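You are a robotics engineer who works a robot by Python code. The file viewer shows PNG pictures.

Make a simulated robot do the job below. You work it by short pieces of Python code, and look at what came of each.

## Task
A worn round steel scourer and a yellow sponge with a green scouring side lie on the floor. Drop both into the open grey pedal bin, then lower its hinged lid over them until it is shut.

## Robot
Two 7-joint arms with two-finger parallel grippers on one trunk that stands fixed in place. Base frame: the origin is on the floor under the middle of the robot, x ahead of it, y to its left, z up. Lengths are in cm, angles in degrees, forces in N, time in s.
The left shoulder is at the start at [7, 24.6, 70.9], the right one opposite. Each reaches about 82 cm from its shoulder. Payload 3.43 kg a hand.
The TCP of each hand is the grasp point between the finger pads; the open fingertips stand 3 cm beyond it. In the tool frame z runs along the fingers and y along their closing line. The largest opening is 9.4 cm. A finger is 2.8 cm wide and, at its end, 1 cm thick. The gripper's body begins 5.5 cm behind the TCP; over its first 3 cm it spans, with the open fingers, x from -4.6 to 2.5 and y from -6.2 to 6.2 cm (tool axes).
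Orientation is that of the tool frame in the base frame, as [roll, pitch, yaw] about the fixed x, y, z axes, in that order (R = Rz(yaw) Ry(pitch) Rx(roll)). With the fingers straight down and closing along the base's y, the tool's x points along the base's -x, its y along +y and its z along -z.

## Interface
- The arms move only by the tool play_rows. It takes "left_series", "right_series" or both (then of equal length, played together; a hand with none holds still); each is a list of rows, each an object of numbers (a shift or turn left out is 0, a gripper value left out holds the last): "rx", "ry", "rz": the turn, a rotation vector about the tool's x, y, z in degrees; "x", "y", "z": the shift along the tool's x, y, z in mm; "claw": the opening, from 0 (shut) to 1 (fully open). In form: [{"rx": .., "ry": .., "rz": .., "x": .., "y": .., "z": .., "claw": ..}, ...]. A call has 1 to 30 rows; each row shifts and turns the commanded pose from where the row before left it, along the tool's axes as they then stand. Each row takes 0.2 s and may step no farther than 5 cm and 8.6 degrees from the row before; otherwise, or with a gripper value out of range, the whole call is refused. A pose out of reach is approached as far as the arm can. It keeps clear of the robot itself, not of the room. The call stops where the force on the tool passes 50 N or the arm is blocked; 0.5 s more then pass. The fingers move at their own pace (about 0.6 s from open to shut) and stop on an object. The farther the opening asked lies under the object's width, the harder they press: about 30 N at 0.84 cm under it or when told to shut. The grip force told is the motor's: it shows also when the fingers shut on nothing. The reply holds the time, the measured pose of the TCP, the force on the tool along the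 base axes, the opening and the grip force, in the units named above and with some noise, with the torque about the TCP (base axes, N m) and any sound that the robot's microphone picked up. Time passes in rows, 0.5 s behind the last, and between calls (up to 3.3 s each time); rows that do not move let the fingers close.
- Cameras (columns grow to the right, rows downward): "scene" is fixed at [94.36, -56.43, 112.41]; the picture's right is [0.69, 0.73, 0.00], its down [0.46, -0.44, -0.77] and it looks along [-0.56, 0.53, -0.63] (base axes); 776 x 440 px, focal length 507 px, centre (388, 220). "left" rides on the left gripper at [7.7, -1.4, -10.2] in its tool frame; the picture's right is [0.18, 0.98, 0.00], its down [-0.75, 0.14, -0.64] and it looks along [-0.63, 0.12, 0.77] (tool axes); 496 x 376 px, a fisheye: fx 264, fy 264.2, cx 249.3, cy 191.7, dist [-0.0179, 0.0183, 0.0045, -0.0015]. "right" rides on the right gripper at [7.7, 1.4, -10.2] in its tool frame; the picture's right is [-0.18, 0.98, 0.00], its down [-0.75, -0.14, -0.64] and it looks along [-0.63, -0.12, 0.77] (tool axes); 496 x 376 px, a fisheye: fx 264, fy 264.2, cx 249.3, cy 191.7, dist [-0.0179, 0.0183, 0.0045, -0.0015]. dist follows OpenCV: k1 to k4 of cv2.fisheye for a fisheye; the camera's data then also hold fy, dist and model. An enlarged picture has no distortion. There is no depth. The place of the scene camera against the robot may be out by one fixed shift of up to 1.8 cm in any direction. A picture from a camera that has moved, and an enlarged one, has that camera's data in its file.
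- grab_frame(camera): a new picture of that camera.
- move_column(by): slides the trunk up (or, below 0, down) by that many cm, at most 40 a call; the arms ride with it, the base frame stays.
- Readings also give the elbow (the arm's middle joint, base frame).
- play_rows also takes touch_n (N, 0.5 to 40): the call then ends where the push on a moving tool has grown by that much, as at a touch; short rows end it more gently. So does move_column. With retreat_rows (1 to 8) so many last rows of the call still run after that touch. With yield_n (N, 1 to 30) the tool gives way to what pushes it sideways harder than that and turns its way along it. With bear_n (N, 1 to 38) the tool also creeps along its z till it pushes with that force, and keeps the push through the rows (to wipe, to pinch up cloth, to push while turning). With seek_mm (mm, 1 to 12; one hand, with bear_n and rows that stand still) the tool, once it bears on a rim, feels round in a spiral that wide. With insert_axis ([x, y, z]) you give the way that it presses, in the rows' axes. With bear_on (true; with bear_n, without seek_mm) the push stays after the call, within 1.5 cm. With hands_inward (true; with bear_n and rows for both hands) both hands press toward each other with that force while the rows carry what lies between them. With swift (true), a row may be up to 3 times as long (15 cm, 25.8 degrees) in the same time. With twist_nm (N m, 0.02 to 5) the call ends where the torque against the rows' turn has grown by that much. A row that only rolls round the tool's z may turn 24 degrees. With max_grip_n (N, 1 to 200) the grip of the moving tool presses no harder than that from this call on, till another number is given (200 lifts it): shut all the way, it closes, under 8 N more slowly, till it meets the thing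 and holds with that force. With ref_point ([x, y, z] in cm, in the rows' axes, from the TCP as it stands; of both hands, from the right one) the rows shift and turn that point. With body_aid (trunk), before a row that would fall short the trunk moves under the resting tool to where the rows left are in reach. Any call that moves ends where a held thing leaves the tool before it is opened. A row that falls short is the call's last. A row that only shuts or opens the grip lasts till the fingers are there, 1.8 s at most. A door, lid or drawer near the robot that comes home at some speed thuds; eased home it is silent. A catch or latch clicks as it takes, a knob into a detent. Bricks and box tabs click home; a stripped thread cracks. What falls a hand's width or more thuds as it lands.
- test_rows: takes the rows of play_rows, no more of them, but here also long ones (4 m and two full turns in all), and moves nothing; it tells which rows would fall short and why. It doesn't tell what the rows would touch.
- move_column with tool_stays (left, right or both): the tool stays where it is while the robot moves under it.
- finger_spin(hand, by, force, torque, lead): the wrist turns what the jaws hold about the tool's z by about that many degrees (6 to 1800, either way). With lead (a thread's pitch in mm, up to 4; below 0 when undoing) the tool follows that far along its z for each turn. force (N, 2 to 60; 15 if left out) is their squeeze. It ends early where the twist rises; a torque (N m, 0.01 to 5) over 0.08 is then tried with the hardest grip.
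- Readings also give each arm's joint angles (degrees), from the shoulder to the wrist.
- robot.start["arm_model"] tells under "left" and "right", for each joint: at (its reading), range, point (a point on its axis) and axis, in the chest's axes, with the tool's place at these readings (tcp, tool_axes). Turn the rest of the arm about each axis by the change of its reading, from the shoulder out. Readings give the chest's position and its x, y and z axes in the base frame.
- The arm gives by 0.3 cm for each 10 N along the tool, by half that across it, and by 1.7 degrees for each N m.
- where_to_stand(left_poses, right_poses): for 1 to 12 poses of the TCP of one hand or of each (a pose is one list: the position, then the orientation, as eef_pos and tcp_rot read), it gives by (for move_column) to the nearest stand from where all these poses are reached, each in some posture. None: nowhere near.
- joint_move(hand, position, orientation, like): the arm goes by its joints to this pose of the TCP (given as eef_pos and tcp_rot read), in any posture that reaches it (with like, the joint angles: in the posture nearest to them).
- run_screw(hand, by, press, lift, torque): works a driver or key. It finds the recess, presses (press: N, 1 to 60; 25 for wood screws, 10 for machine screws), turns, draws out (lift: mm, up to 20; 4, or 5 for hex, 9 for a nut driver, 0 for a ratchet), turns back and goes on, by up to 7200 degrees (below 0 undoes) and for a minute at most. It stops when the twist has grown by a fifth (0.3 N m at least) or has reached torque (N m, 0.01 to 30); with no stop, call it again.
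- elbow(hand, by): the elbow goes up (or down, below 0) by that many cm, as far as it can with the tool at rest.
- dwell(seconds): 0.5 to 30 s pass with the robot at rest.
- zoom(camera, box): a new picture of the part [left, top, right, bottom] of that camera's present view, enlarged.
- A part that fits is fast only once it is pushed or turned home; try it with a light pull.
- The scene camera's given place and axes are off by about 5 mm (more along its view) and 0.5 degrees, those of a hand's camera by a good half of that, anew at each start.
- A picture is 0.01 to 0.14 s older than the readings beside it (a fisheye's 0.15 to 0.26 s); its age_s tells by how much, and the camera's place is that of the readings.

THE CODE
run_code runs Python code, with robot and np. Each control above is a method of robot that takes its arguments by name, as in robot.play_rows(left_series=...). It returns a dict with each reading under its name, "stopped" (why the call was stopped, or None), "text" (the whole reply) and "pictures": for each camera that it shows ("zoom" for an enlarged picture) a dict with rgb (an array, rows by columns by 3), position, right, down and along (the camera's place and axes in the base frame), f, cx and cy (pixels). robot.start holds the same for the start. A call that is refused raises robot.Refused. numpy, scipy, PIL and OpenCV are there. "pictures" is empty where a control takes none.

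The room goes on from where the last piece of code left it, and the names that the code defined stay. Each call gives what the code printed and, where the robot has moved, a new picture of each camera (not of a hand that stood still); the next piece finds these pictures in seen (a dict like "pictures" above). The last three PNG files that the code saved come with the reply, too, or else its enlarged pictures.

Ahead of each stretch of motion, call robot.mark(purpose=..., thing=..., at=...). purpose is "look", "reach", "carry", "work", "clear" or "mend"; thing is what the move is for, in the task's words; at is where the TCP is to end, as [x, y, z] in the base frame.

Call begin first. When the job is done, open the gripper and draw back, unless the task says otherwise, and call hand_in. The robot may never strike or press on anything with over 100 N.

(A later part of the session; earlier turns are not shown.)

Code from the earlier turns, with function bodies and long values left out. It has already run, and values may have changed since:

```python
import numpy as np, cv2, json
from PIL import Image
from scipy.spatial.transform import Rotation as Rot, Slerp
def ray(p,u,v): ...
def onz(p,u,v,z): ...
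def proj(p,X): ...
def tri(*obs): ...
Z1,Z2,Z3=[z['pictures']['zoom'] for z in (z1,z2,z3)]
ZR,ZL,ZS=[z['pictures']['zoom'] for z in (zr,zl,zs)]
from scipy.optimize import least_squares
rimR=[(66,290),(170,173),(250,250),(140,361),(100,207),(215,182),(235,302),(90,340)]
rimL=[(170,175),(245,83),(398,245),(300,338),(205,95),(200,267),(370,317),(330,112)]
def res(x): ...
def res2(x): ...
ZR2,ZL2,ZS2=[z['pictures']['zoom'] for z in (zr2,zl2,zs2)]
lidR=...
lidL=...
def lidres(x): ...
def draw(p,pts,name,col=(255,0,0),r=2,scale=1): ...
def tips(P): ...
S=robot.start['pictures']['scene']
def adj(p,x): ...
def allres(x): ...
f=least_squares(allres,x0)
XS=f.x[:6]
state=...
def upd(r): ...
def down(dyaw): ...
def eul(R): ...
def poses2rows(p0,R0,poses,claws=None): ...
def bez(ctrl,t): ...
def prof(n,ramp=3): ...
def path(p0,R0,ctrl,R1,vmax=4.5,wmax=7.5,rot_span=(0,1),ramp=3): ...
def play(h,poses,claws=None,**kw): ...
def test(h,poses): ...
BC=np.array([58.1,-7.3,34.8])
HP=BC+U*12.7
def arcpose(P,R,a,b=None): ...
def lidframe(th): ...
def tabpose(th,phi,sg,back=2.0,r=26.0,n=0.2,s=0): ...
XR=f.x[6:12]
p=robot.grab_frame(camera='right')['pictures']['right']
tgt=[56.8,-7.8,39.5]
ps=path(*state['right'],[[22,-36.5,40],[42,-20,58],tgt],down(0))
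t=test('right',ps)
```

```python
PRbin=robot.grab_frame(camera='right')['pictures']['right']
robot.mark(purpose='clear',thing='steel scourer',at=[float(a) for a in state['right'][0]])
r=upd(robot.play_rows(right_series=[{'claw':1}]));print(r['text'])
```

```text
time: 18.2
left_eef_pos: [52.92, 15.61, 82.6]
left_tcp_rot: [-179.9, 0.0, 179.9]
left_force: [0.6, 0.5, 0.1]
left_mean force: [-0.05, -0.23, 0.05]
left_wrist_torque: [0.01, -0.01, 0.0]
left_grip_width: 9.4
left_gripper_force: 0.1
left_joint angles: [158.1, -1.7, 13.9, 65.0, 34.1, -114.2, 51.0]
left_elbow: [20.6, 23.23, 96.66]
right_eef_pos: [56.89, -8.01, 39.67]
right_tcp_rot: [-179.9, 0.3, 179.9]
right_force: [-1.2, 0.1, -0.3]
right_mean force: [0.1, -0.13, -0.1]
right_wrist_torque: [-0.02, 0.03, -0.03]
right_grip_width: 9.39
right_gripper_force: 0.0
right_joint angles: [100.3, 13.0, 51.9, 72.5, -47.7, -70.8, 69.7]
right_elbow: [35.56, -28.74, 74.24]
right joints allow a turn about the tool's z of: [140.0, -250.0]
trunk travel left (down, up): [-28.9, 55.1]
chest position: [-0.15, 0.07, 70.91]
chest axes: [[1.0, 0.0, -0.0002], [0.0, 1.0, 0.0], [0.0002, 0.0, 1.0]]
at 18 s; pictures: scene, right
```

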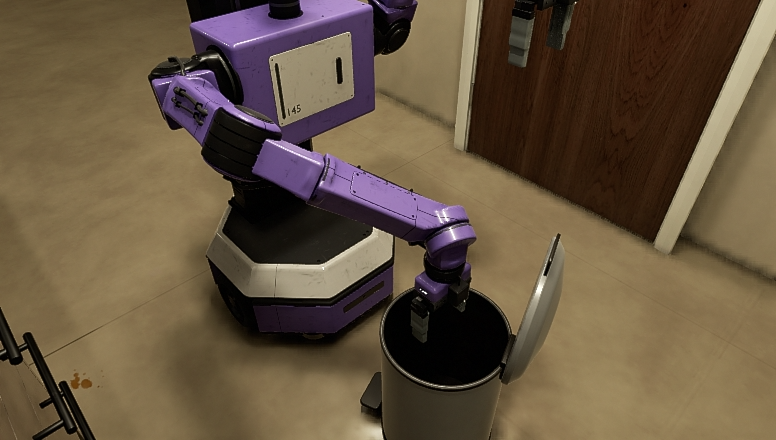

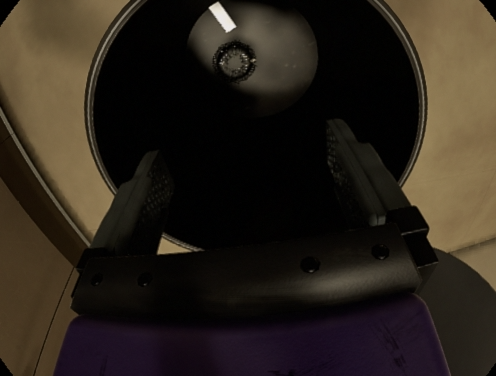

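```python
PRbin=robot.grab_frame(camera='right')['pictures']['right']
def camat(h,P,R):
    p0=robot.start['pictures'][h];R0=Rot.from_euler('xyz',robot.start[h+'_tcp_rot'],degrees=True);P0=np.array(robot.start[h+'_eef_pos'])
    Q=R*R0.inv();q=dict(p0);q['position']=P+Q.apply(np.array(p0['position'])-P0)
    for k in('right','down','along'):q[k]=Q.apply(np.array(p0[k]))
    return q
pts=[HP+lidframe(a)[0]*26.5 for a in(94,60,30,0)]
for P,yaw,pit in [([40,-33,60],50,35),([40,-33,64],55,35),([42,-35,62],60,40)]:
    R=Rot.from_euler('z',yaw,degrees=True)*Rot.from_euler('y',-pit,degrees=True)*down(0)
    c=camat('right',np.array(P),R);print(P,c['position'],proj(c,pts).tolist())
    test('right',path(*state['right'],[[55,-10,52],P],R,rot_span=(.15,1)))
print(proj(adj(S,XS),[[40,-33,60],[34,-41,76],[24,38,3]]))
rimR2=[(85,110),(97,57),(131,0),(95,165),(113,196),(427,105),(415,50),(388,2),(419,155),(403,186),(175,243),(195,251)]
def res3(x): return [np.hypot(*(onz(adj(PRbin,XR),*uv,x[2])[:2]-x[:2]))-12.31 for uv in rimR2]
s3=least_squares(res3,BC);print(s3.x,np.array(res3(s3.x)))
```

```text
[40, -33, 60] [ 31.2  -41.43  64.01] [[262.2128404127844, 251.05659154309558], [294.7637582932957, 222.07057661752094], [316.92305399717026, 141.76556302800867], [309.8997034878046, 57.912133468736016]]
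every row is in reach
[40, -33, 64] [ 31.97 -42.16  68.01] [[242.21101508978313, 234.5257808981928], [275.44025289062046, 200.86967234589477], [298.42547397982156, 121.46583046654396], [294.24320968576706, 45.452524630182666]]
every row is in reach
[42, -35, 62] [ 34.65 -45.09  64.94] [[236.39163776346632, 226.74329892402199], [275.1218023144486, 196.82913738471785], [303.0669160285968, 120.17903302754961], [300.2498509206252, 41.20228381975096]]
every row is in reach
[[250.52 246.58]
 [148.61 159.57]
 [454.56 251.22]]
[57.96 -7.28 34.75] [-0.03 -0.2  -0.    0.14  0.18 -0.04 -0.09  0.15  0.04  0.02 -0.09 -0.09]
at 19 s; pictures: scene
```

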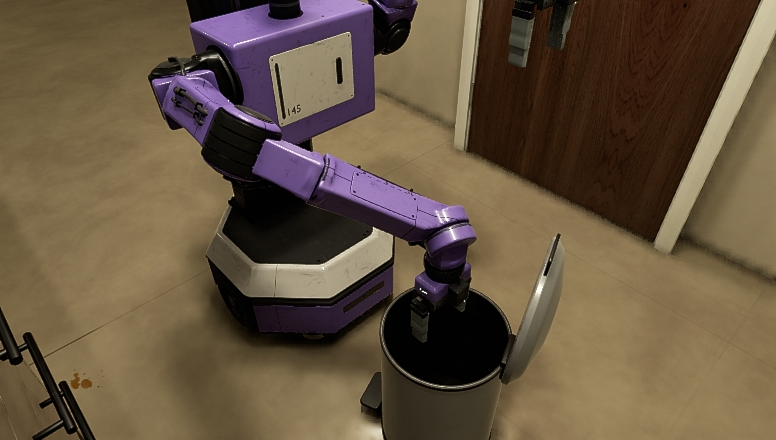

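```python
P=[47,-30,64];R=Rot.from_euler('z',48,degrees=True)*Rot.from_euler('y',-46,degrees=True)*down(0)
print(proj(camat('right',np.array(P),R),pts))
ps=path(*state['right'],[[56,-10,53],P],R,rot_span=(.12,1))
t=test('right',ps)
assert 'every row' in t['text']
robot.mark(purpose='clear',thing='pedal bin',at=P)
r=play('right',ps)
ps=path(*state['left'],[[29,38,42],[23.9,38.3,14]],down(-65.4))
t=test('left',ps)
assert 'every row' in t['text'] and not r['stopped']
robot.mark(purpose='reach',thing='yellow sponge',at=[23.9,38.3,3.7])
r=play('left',ps)
```

```text
[[275.95 188.28]
 [316.43 149.99]
 [342.23  55.02]
 [328.78 -32.31]]
every row is in reach
time: 21.8
left_eef_pos: [52.92, 15.6, 82.6]
left_tcp_rot: [-179.9, 0.0, 179.9]
left_force: [-0.3, 0.8, -0.5]
left_wrist_torque: [-0.01, -0.02, 0.0]
left_grip_width: 9.4
left_gripper_force: 0.1
left_joint angles: [158.1, -1.6, 13.9, 65.1, 34.1, -114.1, 51.0]
left_elbow: [20.71, 22.94, 96.51]
right_eef_pos: [46.9, -30.02, 64.0]
right_tcp_rot: [-179.9, 46.2, -132.1]
right_force: [0.4, 0.1, 0.7]
right_wrist_torque: [-0.01, 0.01, 0.01]
right_grip_width: 9.39
right_gripper_force: 0.1
right_joint angles: [133.7, 95.6, 59.0, 123.6, -51.9, -69.1, -2.0]
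right_elbow: [7.77, -53.69, 69.62]
right joints allow a turn about the tool's z of: [170.0, -170.0]
trunk travel left (down, up): [-28.9, 55.1]
chest position: [-0.15, 0.06, 70.94]
chest axes: [[1.0, 0.0, -0.0001], [0.0, 1.0, 0.0002], [0.0001, -0.0002, 1.0]]
every row is in reach
time: 26.5
left_eef_pos: [23.84, 38.47, 13.7]
left_tcp_rot: [-179.9, -0.3, 114.8]
left_force: [-0.4, 0.9, -0.1]
left_wrist_torque: [-0.02, -0.03, -0.01]
left_grip_width: 9.4
left_gripper_force: 0.1
left_joint angles: [75.4, 61.3, 26.3, 102.7, -137.9, -27.7, 25.4]
left_elbow: [20.82, 49.4, 64.42]
right_eef_pos: [46.91, -30.03, 63.95]
right_tcp_rot: [179.9, 46.1, -132.4]
right_force: [-0.3, -0.8, -0.2]
right_wrist_torque: [0.03, 0.0, -0.02]
right_grip_width: 9.39
right_gripper_force: 0.2
right_joint angles: [132.2, 95.4, 60.6, 123.5, -51.7, -69.1, -1.8]
right_elbow: [7.77, -53.69, 69.62]
left joints allow a turn about the tool's z of: [230.0, -170.0]
trunk travel left (down, up): [-28.9, 55.1]
chest position: [0.01, 0.06, 70.62]
chest axes: [[1.0, 0.0, -0.0001], [0.0, 1.0, 0.0], [0.0001, 0.0, 1.0]]
at 26 s; pictures: scene, right, left
```

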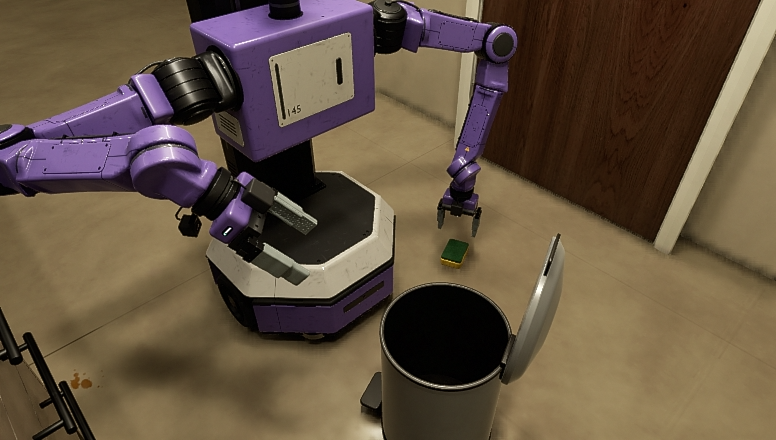

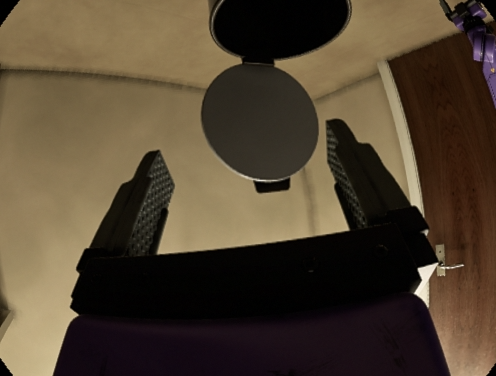

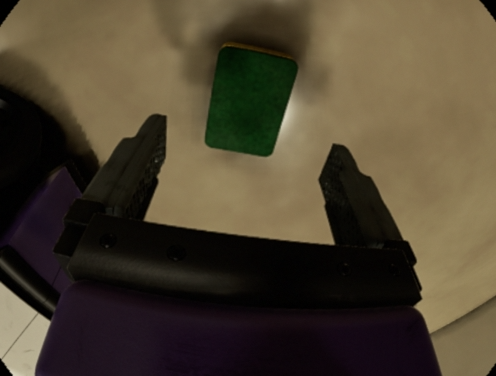

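```python
XL=f.x[12:18]
p=robot.grab_frame(camera='left')['pictures']['left']
c=np.array([onz(p,*uv,3.5) for uv in[(220,45),(299,59),(271,157),(204,146)]]);print(c,c.mean(0))
d=(c[1]-c[0])+(c[2]-c[3]);e=(c[0]-c[3])+(c[1]-c[2]);print(np.degrees(np.arctan2(d[1],d[0])),np.degrees(np.arctan2(e[1],e[0])),np.linalg.norm(d)/2,np.linalg.norm(e)/2)
ZLid=robot.zoom(camera='right',box=[185,42,345,202])['pictures']['zoom']
ZTab=robot.zoom(camera='right',box=[232,140,312,220])['pictures']['zoom']
ZH=robot.zoom(camera='scene',box=[470,320,550,392])['pictures']['zoom']
```

```text
[[19.11 41.49  3.5 ]
 [24.58 44.1   3.5 ]
 [28.35 35.66  3.5 ]
 [22.73 33.15  3.5 ]] [23.69 38.6   3.5 ]
24.82391094021171 113.7907661626232 6.113338564714162 9.167237331893897
at 26 s; pictures: 051_zoom.png, 052_zoom.png, 053_zoom.png
```

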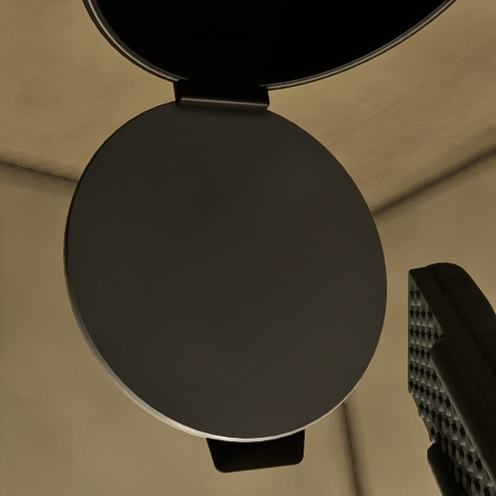

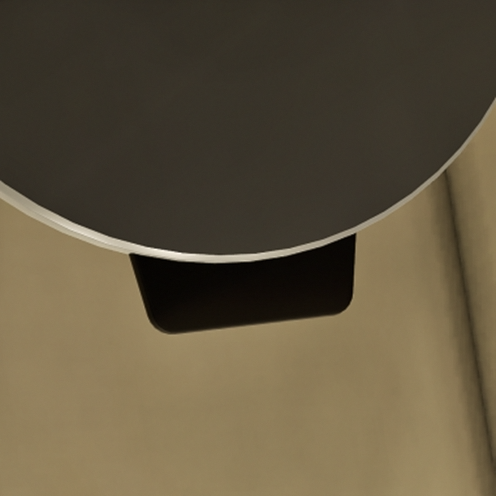

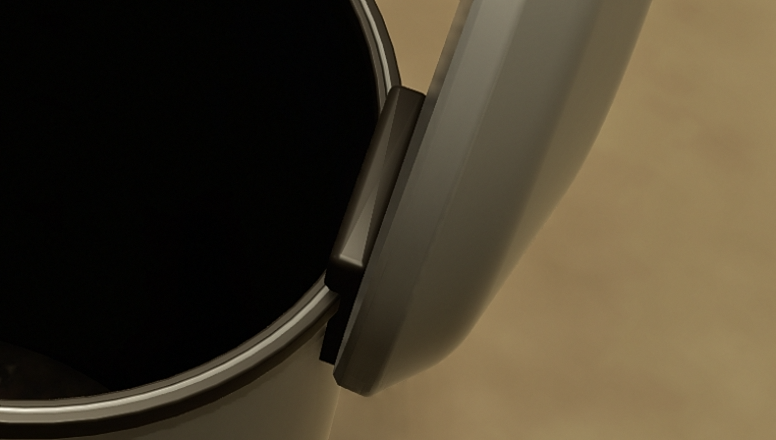

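```python
robot.mark(purpose='reach',thing='yellow sponge',at=[23.75,38.5,3.7])
ps=path(*state['left'],[[23.75,38.5,8],[23.75,38.5,3.7]],down(-65.6),vmax=2.2)
r=play('left',ps+[ps[-1]],claws=[None]*len(ps)+[0],max_grip_n=10)
```

```text
time: 32.4
left_eef_pos: [23.97, 38.28, 3.8]
left_tcp_rot: [179.9, 0.3, 114.4]
left_force: [0.2, 0.0, 1.6]
left_wrist_torque: [0.0, -0.01, 0.01]
left_grip_width: 5.02
left_gripper_force: 7.0
left_joint angles: [52.3, 46.5, 37.7, 77.3, -144.7, -16.5, 31.6]
left_elbow: [22.24, 44.34, 56.02]
right_eef_pos: [46.87, -30.16, 63.71]
right_tcp_rot: [179.9, 46.1, -132.4]
right_force: [0.1, 0.0, 0.2]
right_wrist_torque: [-0.02, 0.01, 0.02]
right_grip_width: 9.39
right_gripper_force: 0.0
right_joint angles: [132.2, 95.4, 60.6, 123.5, -51.7, -69.1, -1.8]
right_elbow: [7.77, -53.69, 69.62]
left joints allow a turn about the tool's z of: [230.0, -190.0]
trunk travel left (down, up): [-28.9, 55.1]
chest position: [-0.0, 0.05, 70.62]
chest axes: [[1.0, 0.0, -0.0001], [0.0, 1.0, 0.0001], [0.0001, -0.0001, 1.0]]
at 32 s; pictures: scene, left
```

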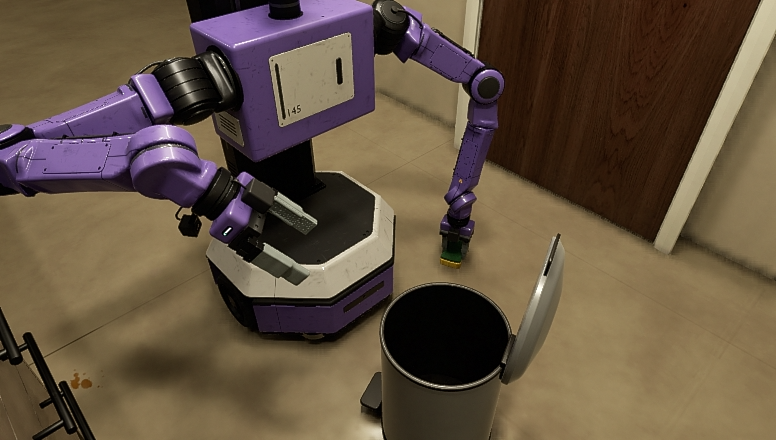

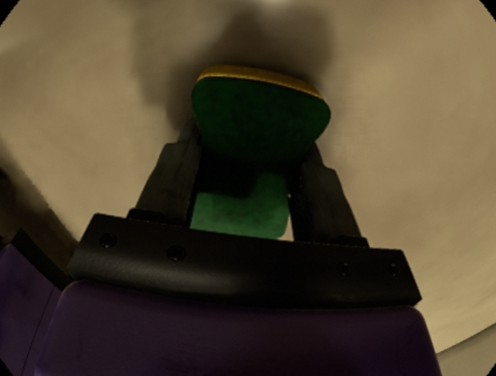

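```python
tgt=[56.3,-6.8,40]
ps=path(*state['left'],[[24,38.3,40],[43,11,57],tgt],down(-65.6))
for q,_ in ps: print(q,round(np.hypot(*(q[:2]-BC[:2])),1))
assert all(q[2]>42 for q,_ in ps if 6<np.hypot(*(q[:2]-BC[:2]))<20)
t=test('left',ps)
if 'every row' in t['text']:
    robot.mark(purpose='carry',thing='yellow sponge',at=tgt)
    r=play('left',ps)
```

```text
[23.98 38.27  4.8 ] 56.9
[24.03 38.2   7.23] 56.8
[24.24 37.9  11.06] 56.5
[24.67 37.3  15.28] 55.7
[25.3  36.4  19.42] 54.6
[26.15 35.19 23.44] 53.2
[27.22 33.67 27.3 ] 51.3
[28.51 31.83 30.95] 49.1
[30.02 29.69 34.33] 46.4
[31.74 27.26 37.41] 43.5
[33.65 24.55 40.12] 40.2
[35.74 21.61 42.43] 36.5
[37.98 18.46 44.27] 32.7
[40.34 15.14 45.61] 28.6
[42.79 11.72 46.4 ] 24.4
[45.28  8.25 46.62] 20.2
[47.78  4.8  46.25] 15.9
[50.24  1.42 45.29] 11.7
[52.6  -1.8  43.77] 7.8
[54.62 -4.54 41.94] 4.4
[55.82 -6.16 40.6 ] 2.6
[56.3 -6.8 40. ] 1.9
every row is in reach
time: 37.8
left_eef_pos: [55.94, -6.79, 40.1]
left_tcp_rot: [-180.0, -0.2, 114.3]
left_force: [0.4, -0.3, 0.0]
left_wrist_torque: [0.01, 0.03, -0.01]
left_grip_width: 4.31
left_gripper_force: 8.1
left_joint angles: [93.6, -11.5, 55.0, 48.1, -39.4, -79.1, 9.4]
left_elbow: [34.96, 16.32, 70.65]
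right_eef_pos: [46.87, -30.17, 63.71]
right_tcp_rot: [179.8, 46.1, -132.4]
right_force: [0.4, -0.6, -0.1]
right_wrist_torque: [0.03, -0.02, -0.01]
right_grip_width: 9.39
right_gripper_force: 0.1
right_joint angles: [132.1, 95.5, 60.4, 123.5, -51.9, -68.9, -2.0]
right_elbow: [7.75, -53.9, 69.84]
left joints allow a turn about the tool's z of: [190.0, -170.0]
trunk travel left (down, up): [-28.9, 55.1]
chest position: [0.03, -0.01, 71.01]
chest axes: [[1.0, 0.0, -0.0001], [0.0, 1.0, 0.0002], [0.0001, -0.0002, 1.0]]
at 38 s; pictures: scene, left
```

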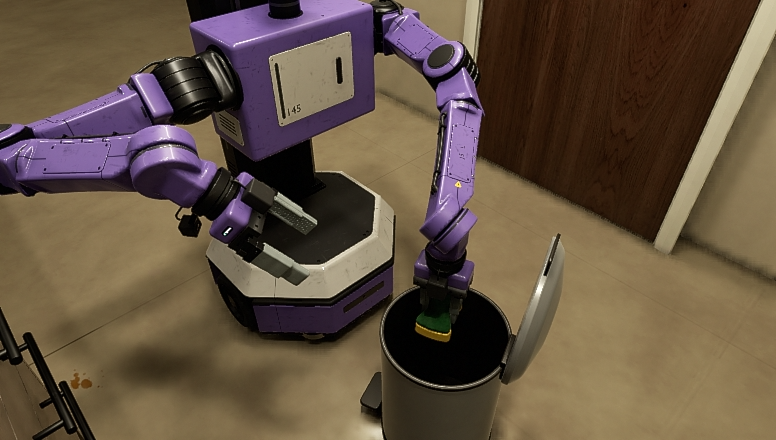

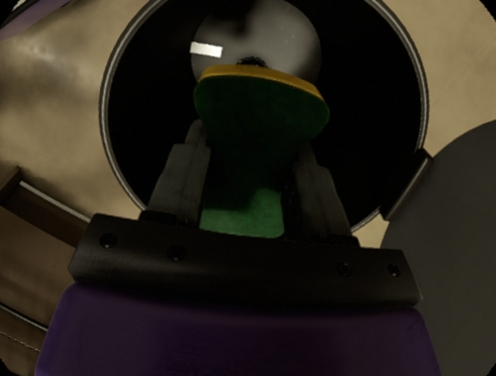

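```python
robot.mark(purpose='clear',thing='yellow sponge',at=[float(a) for a in state['left'][0]])
r=upd(robot.play_rows(left_series=[{'claw':1}]));print(r['text'])
```

```text
time: 39.4
left_eef_pos: [55.93, -6.75, 40.12]
left_tcp_rot: [-180.0, -0.2, 114.3]
left_force: [1.1, -0.8, 1.1]
left_mean force: [0.2, -0.12, -0.12]
left_wrist_torque: [-0.02, 0.05, 0.01]
left_grip_width: 9.37
left_gripper_force: 0.0
left_joint angles: [93.7, -11.5, 54.9, 48.3, -39.4, -79.0, 9.4]
left_elbow: [34.66, 16.4, 70.88]
right_eef_pos: [46.87, -30.18, 63.71]
right_tcp_rot: [179.9, 46.1, -132.4]
right_force: [-0.6, 0.2, -0.1]
right_mean force: [0.05, -0.14, -0.03]
right_wrist_torque: [-0.02, -0.01, 0.01]
right_grip_width: 9.39
right_gripper_force: 0.1
right_joint angles: [132.1, 95.5, 60.4, 123.6, -51.9, -68.9, -2.0]
right_elbow: [7.75, -53.9, 69.84]
left joints allow a turn about the tool's z of: [190.0, -170.0]
trunk travel left (down, up): [-28.9, 55.1]
chest position: [0.03, -0.02, 71.01]
chest axes: [[1.0, 0.0, -0.0001], [0.0, 1.0, 0.0003], [0.0001, -0.0003, 1.0]]
heard: thud
at 39 s; pictures: scene, left
```

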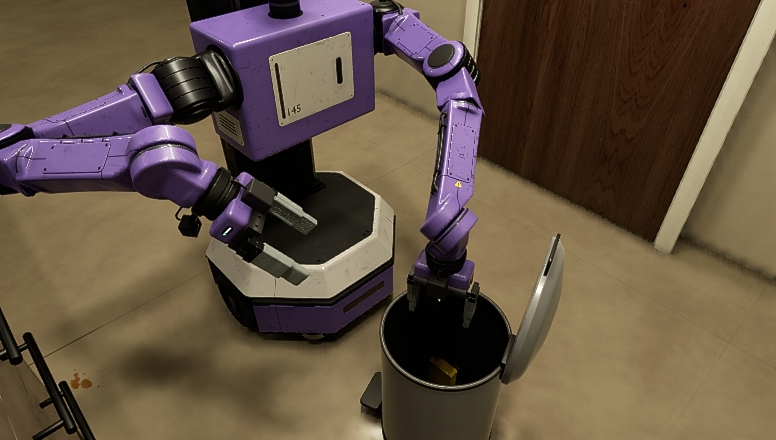

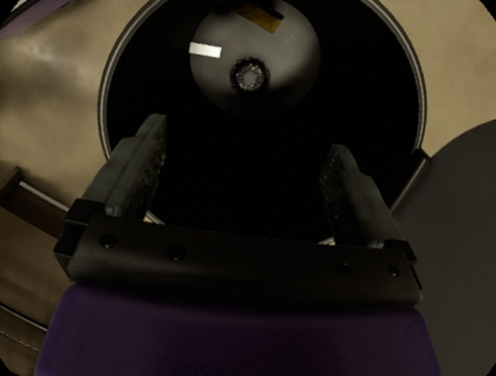

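```python
PLbin=robot.grab_frame(camera='left')['pictures']['left']
Image.fromarray(cv2.resize(np.clip(PLbin['rgb'].astype(float)*1.8,0,255).astype('uint8'),None,fx=2,fy=2,interpolation=cv2.INTER_CUBIC)).save('a.png')
lidF=[(175,101),(140,113),(105,141),(80,182),(68,240),(75,305),(100,362),(150,412),(200,434),(240,439),(290,431),(335,408),(370,362),(386,300),(381,235),(358,185),(320,142),(270,111)]
lidB=[(430,158),(455,135),(495,119)]
rimB=[(98,108),(108,55),(145,0),(107,160),(427,110),(416,55),(378,0),(424,142),(163,224)]
def res4(x):
    xr,xl,ld,rm=x[:6],x[6:12],x[12:18],x[18:22]
    def ad(p,xx):
        B=np.stack([p['right'],p['down'],p['along']],1);return adj(p,np.r_[B@xx[:3],B@xx[3:]])
    r=[]
    for p,pts in ((ad(ZR,xr),rimR),(ad(ZL,xl),rimL),(ad(PRbin,xr),rimR2),(ad(PLbin,xl),rimB)):
        for uv in pts:
            X=onz(p,*uv,rm[2]); r.append((np.hypot(*(X[:2]-rm[:2]))-rm[3])/0.12)
    c=ld[:3];az,el=np.radians(ld[3:5]);n=np.array([np.cos(el)*np.cos(az),np.cos(el)*np.sin(az),np.sin(el)])
    for p,pts in ((ad(ZR2,xr),lidR),(ad(ZL2,xl),lidL),(ad(ZLid,xr),lidF),(ad(PLbin,xl),lidB)):
        for uv in pts:
            o,d=ray(p,*uv);X=o+d*((c-o)@n)/(d@n); r.append((np.linalg.norm(X-c)-ld[5])/0.12)
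    r+=list(xr[:3]/.3)+list(xr[3:]/.35)+list(xl[:3]/.3)+list(xl[3:]/.35)
    return np.array(r)
def ad(p,xx):
    B=np.stack([p['right'],p['down'],p['along']],1);return adj(p,np.r_[B@xx[:3],B@xx[3:]])
g=least_squares(res4,np.r_[np.zeros(12),f.x[22:28],f.x[18:22]]);print(g.x[:6],g.x[6:12],g.x[12:18],g.x[18:],g.cost)
xr,xl,ld,rm=g.x[:6],g.x[6:12],g.x[12:18],g.x[18:22]
BC=rm[:3].copy();az=np.radians(ld[3]);U=np.array([np.cos(az),np.sin(az),0]);Hx=np.array([-np.sin(az),np.cos(az),0])
def loc(X): return np.array([(X-BC)@U,(X-BC)@Hx,X[2]])
print('lid centre',loc(ld[:3]))
rad,nor=lidframe(90-ld[4])
for off in(0.5,1.0):
  for uv in[(130,255),(153,335),(353,312),(356,234),(250,325),(243,263)]:
    o,d=ray(ad(ZTab,xr),*uv);X=o+d*((ld[:3]+nor*off-o)@nor)/(d@nor);print(off,uv,loc(X),round((X-ld[:3])@rad,2))
X,e=tri((ad(ZTab,xr),347,309),(adj(ZS2,XS),410,39));print(loc(X),e,(X-ld[:3])@nor)
X,e=tri((ad(ZTab,xr),133,254),(adj(ZS2,XS),306,338));print(loc(X),e,(X-ld[:3])@nor)
print('hinge',[ (loc(t[0]),t[1]) for t in (tri((ad(ZLid,xr),180,100),(adj(ZH,XS),338,260)),tri((ad(ZLid,xr),268,105),(adj(ZH,XS),401,87)))])
```

```text
[ 0.47 -0.24  0.3   0.51  0.01  0.48] [ 0.39  0.11  0.11 -0.04 -0.12 -0.18] [70.48 -2.41 47.04 21.64 -4.2  12.36] [57.97 -7.12 34.32 12.37] 42.1421604667814
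lid centre [13.36 -0.23 47.04]
0.5 (130, 255) [14.74 -4.15 58.94] 11.97
0.5 (153, 335) [14.92 -3.71 61.46] 14.49
0.5 (353, 312) [14.92  3.22 61.46] 14.49
0.5 (356, 234) [14.74  3.67 58.98] 12.0
0.5 (250, 325) [14.93 -0.43 61.49] 14.53
0.5 (243, 263) [14.78 -0.41 59.54] 12.56
1.0 (130, 255) [15.23 -3.96 58.88] 11.94
1.0 (153, 335) [15.42 -3.52 61.42] 14.48
1.0 (353, 312) [15.42  3.49 61.42] 14.49
1.0 (356, 234) [15.24  3.94 58.91] 11.97
1.0 (250, 325) [15.42 -0.2  61.46] 14.52
1.0 (243, 263) [15.28 -0.19 59.48] 12.54
[14.68  2.98 61.45] [0.11, 0.11] 0.25841929114131934
[14.47 -4.08 59.02] [0.09, 0.09] 0.22457527626454737
hinge [(array([11.54, -3.58, 35.81]), [0.13, 0.13]), (array([11.6 ,  3.22, 35.68]), [0.16, 0.16])]
at 39 s; pictures: a.png
```

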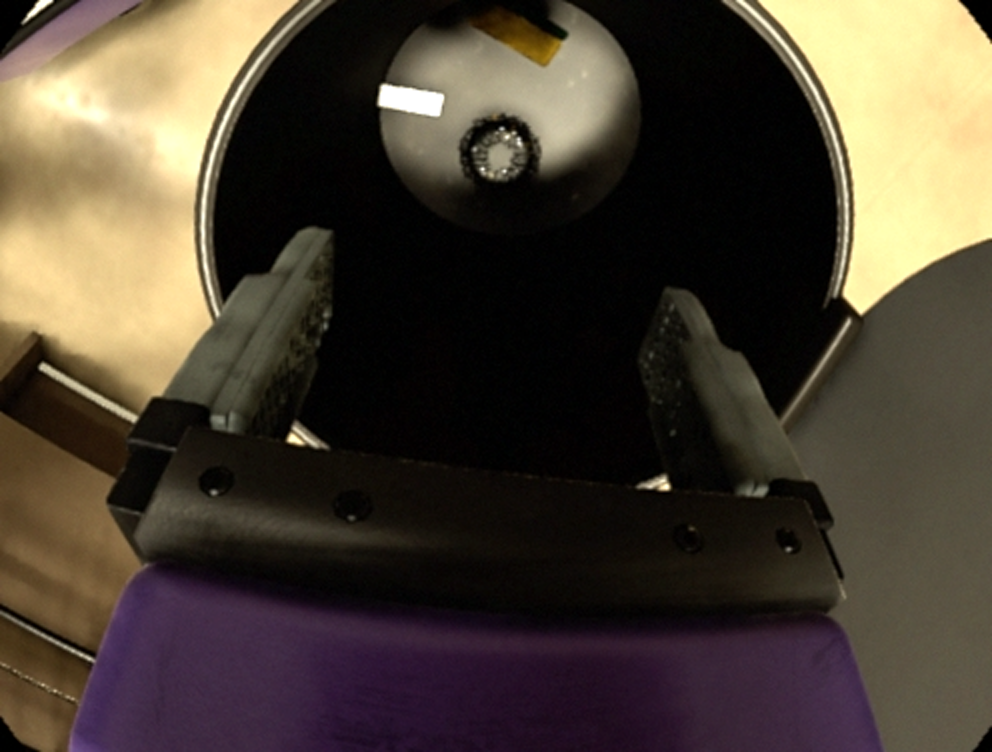

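```python
HP=BC+U*12.4-Hx*0.15;HP[2]=34.75
TH0=94.3
def tp(th,back=3.0,phi=60,r=12.38+13.95,n=0.65,s=1.55): return tabpose(th,phi,1,back=back,r=r,n=n,s=s)
def cloud(w):
    pts=[[x,sg*(w/2+dy),z] for x in(-1.4,0,1.4) for sg in(-1,1) for z in np.linspace(-5.5,3,8) for dy in(0,1 if z>1 else 1.6)]
    pts+=[[x,y,z] for x in(-4.6,-1,2.5) for y in np.linspace(-6.2,6.2,7) for z in(-5.5,-8.5,-12)]
    pts+=[[5.5*np.cos(a),5.5*np.sin(a),z] for a in np.linspace(0,6.28,12) for z in(-14,-18,-22,-26)]
    pts+=[[7.7+a,-1.4+b,-10.2+c] for a in(-2.5,3) for b in(-2.5,2.5) for c in(-3,2)]
    return np.array(pts,float)
def clear(P,R,w,th=TH0):
    X=P+R.apply(cloud(w));rad,nor=lidframe(th);c=HP+rad*12.38
    a=(X-c)@rad;b=(X-c)@Hx;n=(X-c)@nor
    d1=np.hypot(np.maximum(np.hypot(a,b)-12.4,0),np.maximum(np.maximum(-n,n-3),0))
    d2=np.sqrt(np.maximum(np.abs(a-13.2)-1.3,0)**2+np.maximum(np.abs(b)-3.7,0)**2+np.maximum(np.abs(n-.65)-.3,0)**2)
    d3=np.hypot(np.abs(np.linalg.norm(X[:,:2]-BC[:2],axis=1)-12.0)-.4,np.maximum(X[:,2]-34.7,0))
    return np.array([d1.min(),d2.min(),d3.min()])
pre=tp(TH0,back=8.5);print(pre[0],eul(pre[1]))
p0=state['left'][0]
ps=path(*state['left'],[p0+[-1,3,14],pre[0]-U*13+Hx*1+[0,0,1.5],pre[0]],pre[1],vmax=3.8)
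ws=np.interp(np.arange(len(ps)),[0,len(ps)*.6],[9.0,3.3])
for (q,Q),w in zip(ps,ws): print(q,clear(q,Q,w))
arc=[tp(a) for a in np.linspace(TH0,0,13)]
print(clear(*arc[0],.6),clear(*arc[-1],.6,0))
test('left',ps+arc+[tp(0,back=10)])
```

```text
[69.    6.68 65.2 ] [-171.44789995686884, 59.72182343601233, 119.04387286023935]
[55.88 -6.58 40.91] [ 8.39 10.82  5.05]
[55.77 -6.13 42.81] [ 8.67 10.53  6.58]
[55.69 -5.32 45.81] [8.68 9.56 9.19]
[55.74 -4.29 49.11] [ 8.49  9.11 12.26]
[56.   -3.12 52.35] [ 8.06  8.43 15.28]
[56.53 -1.81 55.5 ] [ 7.8   7.67 17.98]
[57.43 -0.35 58.5 ] [ 8.21  7.62 20.67]
[58.84  1.25 61.21] [ 7.31  7.68 23.23]
[60.9   2.92 63.41] [ 5.85  5.97 25.43]
[63.6   4.53 64.82] [ 4.56  4.01 27.  ]
[66.4   5.77 65.3 ] [ 4.54  3.45 27.84]
[68.24  6.43 65.27] [ 4.63  3.5  28.02]
[69.    6.68 65.2 ] [ 4.6   3.67 28.05]
[ 0.53  0.   24.03] [0.53 0.   0.49]
every row is in reach
at 39 s; pictures: scene
```

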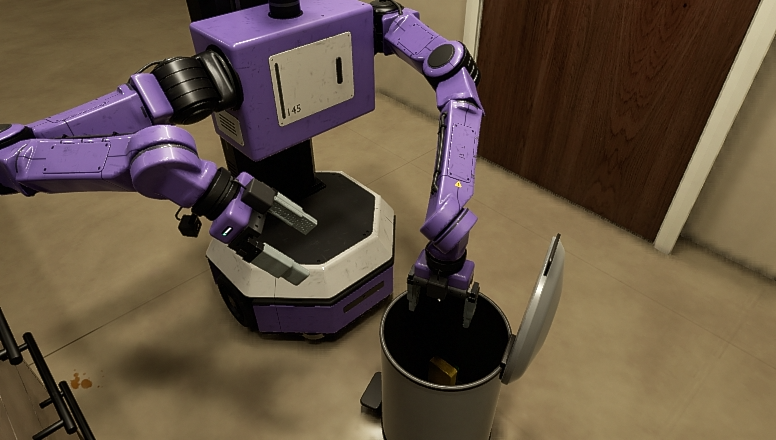

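```python
robot.mark(purpose='reach',thing='hinged lid of the pedal bin',at=[float(a) for a in arc[0][0]])
r=play('left',ps,claws=[0.35]*len(ps))
A=robot.zoom(camera='right',box=[232,140,342,250])['pictures']['zoom']
B=robot.zoom(camera='scene',box=[510,180,610,280])['pictures']['zoom']
C=robot.zoom(camera='left',box=[170,40,330,200])['pictures']['zoom']
```

```text
time: 42.5
left_eef_pos: [69.07, 6.67, 65.11]
left_tcp_rot: [-170.9, 59.8, 119.5]
left_force: [0.3, 0.1, -0.1]
left_wrist_torque: [-0.01, -0.02, -0.03]
left_grip_width: 4.9
left_gripper_force: 0.1
left_joint angles: [93.4, 30.2, 90.5, 60.6, -26.0, -59.8, -35.3]
left_elbow: [33.57, 36.58, 72.4]
right_eef_pos: [46.87, -30.16, 63.71]
right_tcp_rot: [179.9, 46.1, -132.4]
right_force: [-0.5, -0.7, -0.9]
right_wrist_torque: [0.0, 0.01, -0.02]
right_grip_width: 9.39
right_gripper_force: 0.1
right_joint angles: [132.1, 95.4, 60.5, 123.5, -51.9, -68.9, -2.0]
right_elbow: [7.75, -53.9, 69.84]
left joints allow a turn about the tool's z of: [150.0, -240.0]
trunk travel left (down, up): [-28.9, 55.1]
chest position: [0.03, 0.0, 70.98]
chest axes: [[1.0, 0.0, -0.0001], [0.0, 1.0, 0.0001], [0.0001, -0.0001, 1.0]]
at 43 s; pictures: scene, left, 065_zoom.png, 066_zoom.png, 067_zoom.png
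```

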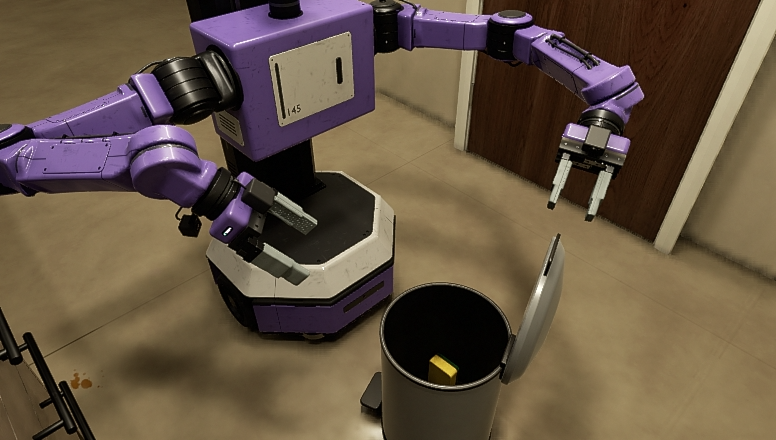

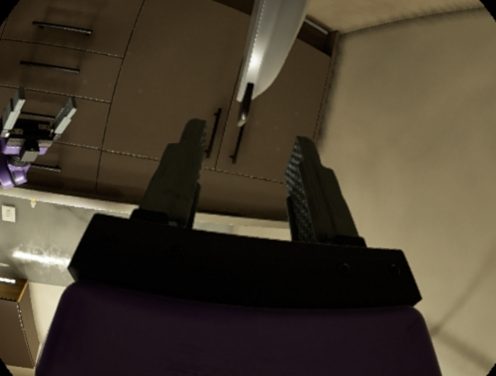

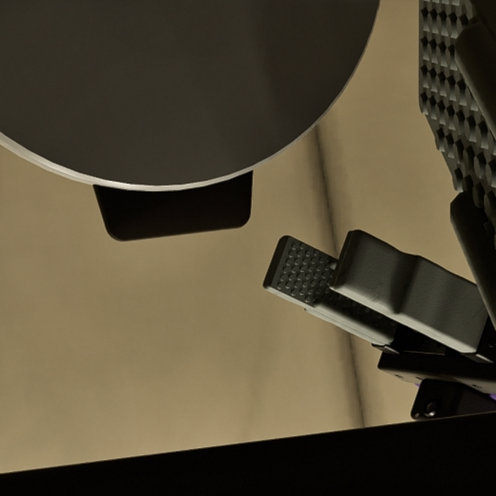

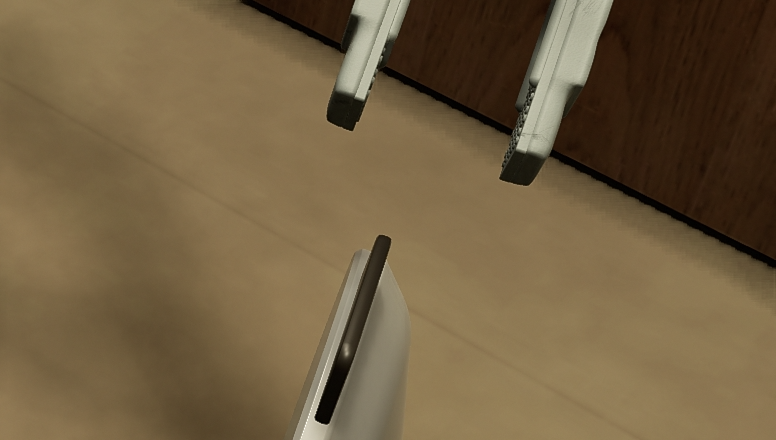

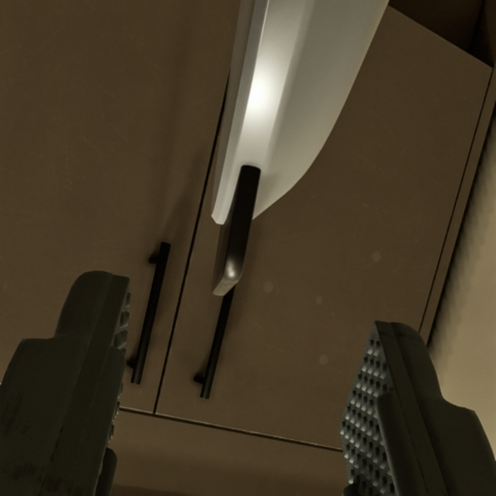

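```python
P,R=state['left'];w=r['left_grip_width']
fing=[P+R.apply([x,sg*(w/2+dy),3]) for x in(-1.4,1.4) for sg in(-1,1) for dy in(0,1)]
rad,nor=lidframe(TH0);c=HP+rad*12.38
def lid(X): return np.array([(X-c)@rad,(X-c)@Hx,(X-c)@nor])
tab=[c+rad*a+Hx*b+nor*n for a in(11.9,14.4) for b in(-3.6,3.6) for n in(.35,.95)]
draw(ad(A,xr),fing+tab,'a.png');draw(adj(B,XS),fing+tab,'b.png');draw(ad(C,xl),fing+tab,'c.png')
X,e=tri((ad(A,xr),253,171),(ad(C,xl),241,166));print('tab root',lid(X),e)
X,e=tri((ad(A,xr),248,222),(ad(C,xl),224,274),(adj(B,XS),377,237));print('tab corner',lid(X),e)
X,e=tri((ad(A,xr),292,237),(ad(C,xl),376,322),(adj(B,XS),500,180));print('finger',lid(X),e,lid(P+R.apply([1.4,w/2,3])))
X,e=tri((ad(A,xr),349,231),(ad(C,xl),129,278),(adj(B,XS),353,130));print('finger',lid(X),e,lid(P+R.apply([1.4,-w/2,3])))
```

```text
tab root [12.02  3.87  0.58] [0.06, 0.06]
tab corner [14.39  3.21  0.4 ] [0.13, 0.27, 0.22]
finger [15.27  7.23  3.53] [0.06, 0.15, 0.15] [15.4   6.97  3.15]
finger [15.3   7.21 -1.54] [0.1, 0.18, 0.2] [15.42  6.98 -1.75]
at 43 s; pictures: a.png, b.png, c.png
```

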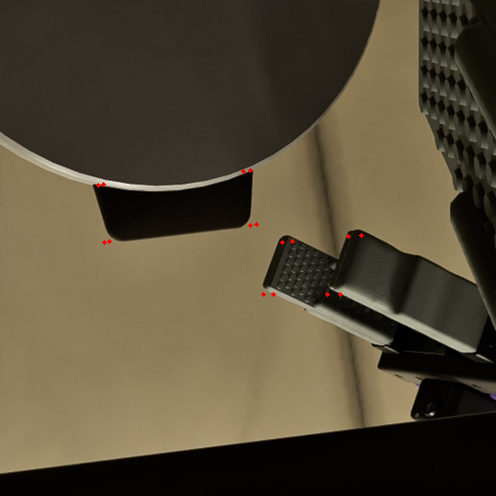

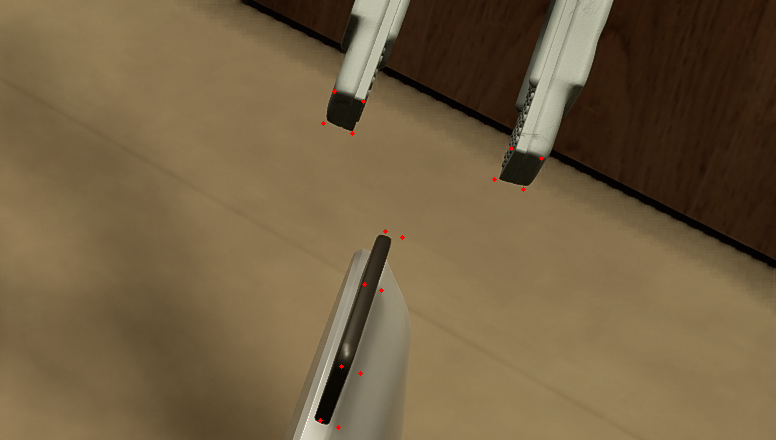

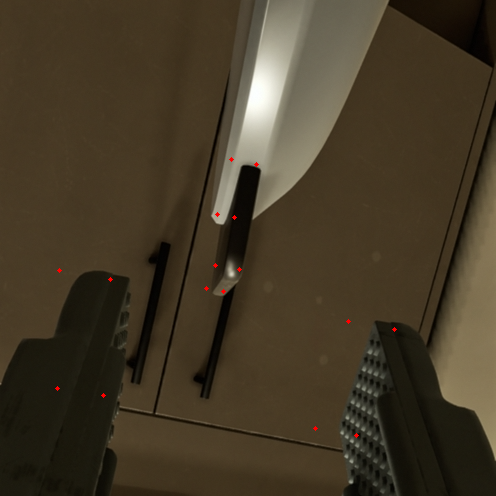

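```python
TH1=93.6;RR=12.38+14.0
def cl(w): return float(np.arcsin(w/9.4)*2/np.pi)
G=tp(TH1,r=RR)
ps=path(*state['left'],[G[0]],G[1],vmax=1.5,ramp=2)
robot.mark(purpose='reach',thing='hinged lid of the pedal bin',at=[float(a) for a in G[0]])
r=play('left',ps+[ps[-1]]*2,claws=[cl(2.4)]*len(ps)+[cl(0.4)]*2,max_grip_n=6)
A=robot.zoom(camera='right',box=[232,140,342,250])['pictures']['zoom']
B=robot.zoom(camera='scene',box=[510,190,610,290])['pictures']['zoom']
print(G[0],eul(G[1]))
```

```text
time: 45.9
left_eef_pos: [70.33, 2.11, 62.69]
left_tcp_rot: [-172.7, 59.8, 117.9]
left_force: [0.2, -0.9, 0.8]
left_mean force: [0.03, 0.04, 0.95]
left_wrist_torque: [-0.01, 0.07, -0.03]
left_grip_width: 0.49
left_gripper_force: 6.5
left_joint angles: [91.6, 22.5, 89.1, 54.6, -27.1, -55.6, -38.2]
left_elbow: [34.61, 32.98, 71.54]
right_eef_pos: [46.87, -30.17, 63.71]
right_tcp_rot: [179.9, 46.1, -132.4]
right_force: [0.7, 0.1, -0.2]
right_mean force: [-0.16, 0.16, 0.27]
right_wrist_torque: [0.01, 0.0, 0.01]
right_grip_width: 9.39
right_gripper_force: 0.1
right_joint angles: [132.1, 95.4, 60.5, 123.5, -51.8, -68.9, -2.0]
right_elbow: [7.75, -53.9, 69.84]
left joints allow a turn about the tool's z of: [150.0, -240.0]
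trunk travel left (down, up): [-28.9, 55.1]
chest position: [0.03, -0.01, 70.98]
chest axes: [[1.0, 0.0, -0.0001], [0.0, 1.0, 0.0001], [0.0001, -0.0001, 1.0]]
[70.26  2.05 62.53] [-172.82820210592178, 59.80474994968823, 117.85134269871953]
at 46 s; pictures: scene, left, 070_zoom.png, 071_zoom.png
```

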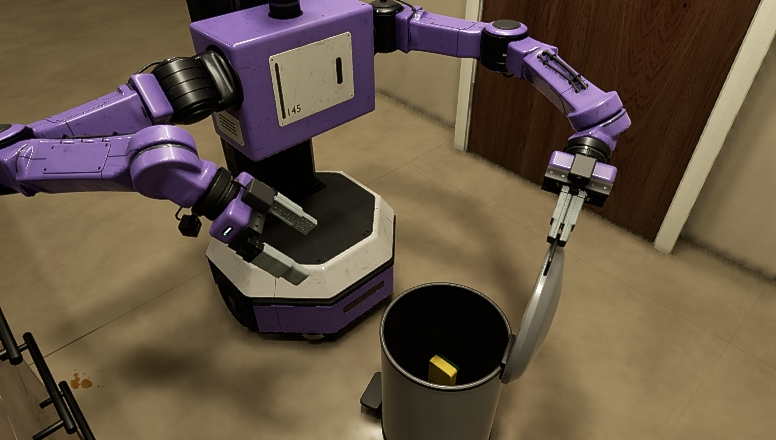

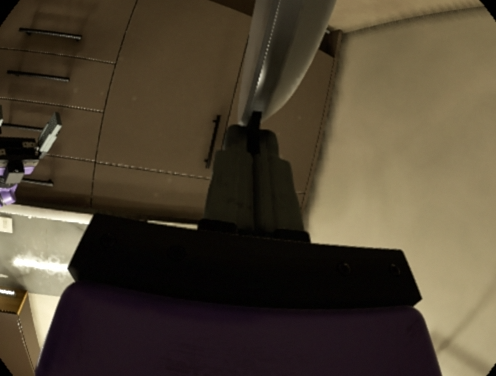

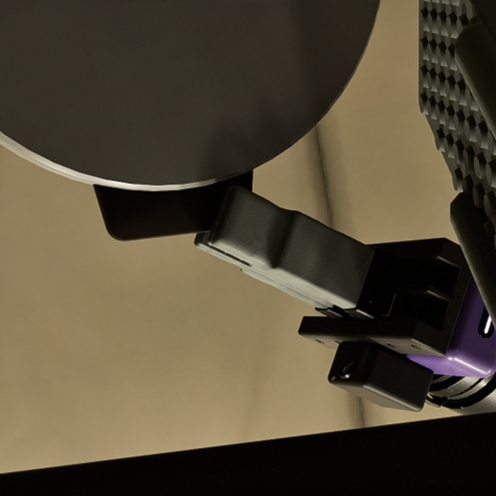

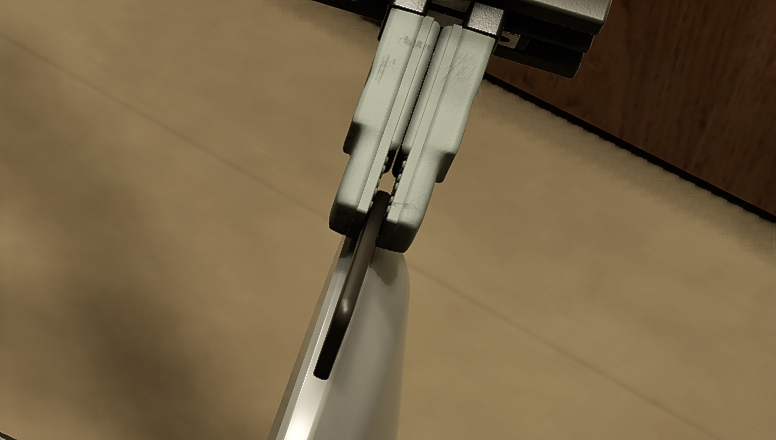

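```python
HP=BC+U*12.3-Hx*0.15;HP[2]=34.75
GP,GR=state['left']
def at(th): return arcpose(GP,GR,TH1-th)
ths=TH1+(35-TH1)*prof(14)
ps=[at(a) for a in ths]
t=test('left',ps+[at(a) for a in(28,21,14,7,0,-2)])
assert 'every row' in t['text']
robot.mark(purpose='work',thing='hinged lid of the pedal bin',at=[float(a) for a in at(0)[0]])
r=play('left',ps)
print(ps[-1][0],eul(ps[-1][1]))
B=robot.zoom(camera='scene',box=[370,200,550,400])['pictures']['zoom']
C=robot.zoom(camera='left',box=[190,60,320,190])['pictures']['zoom']
A=robot.zoom(camera='right',box=[270,20,390,140])['pictures']['zoom']
```

```text
every row is in reach
time: 49.3
left_eef_pos: [46.93, -7.23, 51.27]
left_tcp_rot: [109.3, 29.5, 56.8]
left_force: [2.6, 1.5, 0.0]
left_wrist_torque: [0.09, 0.0, -0.04]
left_grip_width: 0.5
left_gripper_force: 6.6
left_joint angles: [134.3, -15.0, 29.6, 121.7, -28.5, 70.0, -88.1]
left_elbow: [28.28, 15.75, 88.15]
right_eef_pos: [46.85, -30.15, 63.7]
right_tcp_rot: [179.8, 46.1, -132.4]
right_force: [0.9, -0.1, 1.2]
right_wrist_torque: [0.0, 0.03, -0.03]
right_grip_width: 9.39
right_gripper_force: 0.0
right_joint angles: [132.1, 95.5, 60.5, 123.6, -51.8, -69.0, -1.8]
right_elbow: [7.83, -53.65, 69.71]
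left joints allow a turn about the tool's z of: [0.0, -360.0]
trunk travel left (down, up): [-28.9, 55.1]
chest position: [0.09, -0.01, 70.8]
chest axes: [[1.0, 0.0002, -0.0006], [-0.0002, 1.0, 0.0002], [0.0006, -0.0002, 1.0]]
[47.01 -7.14 51.52] [109.38708870330466, 29.806943375952457, 56.83246037794967]
at 49 s; pictures: scene, left, 075_zoom.png, 076_zoom.png, 077_zoom.png
```

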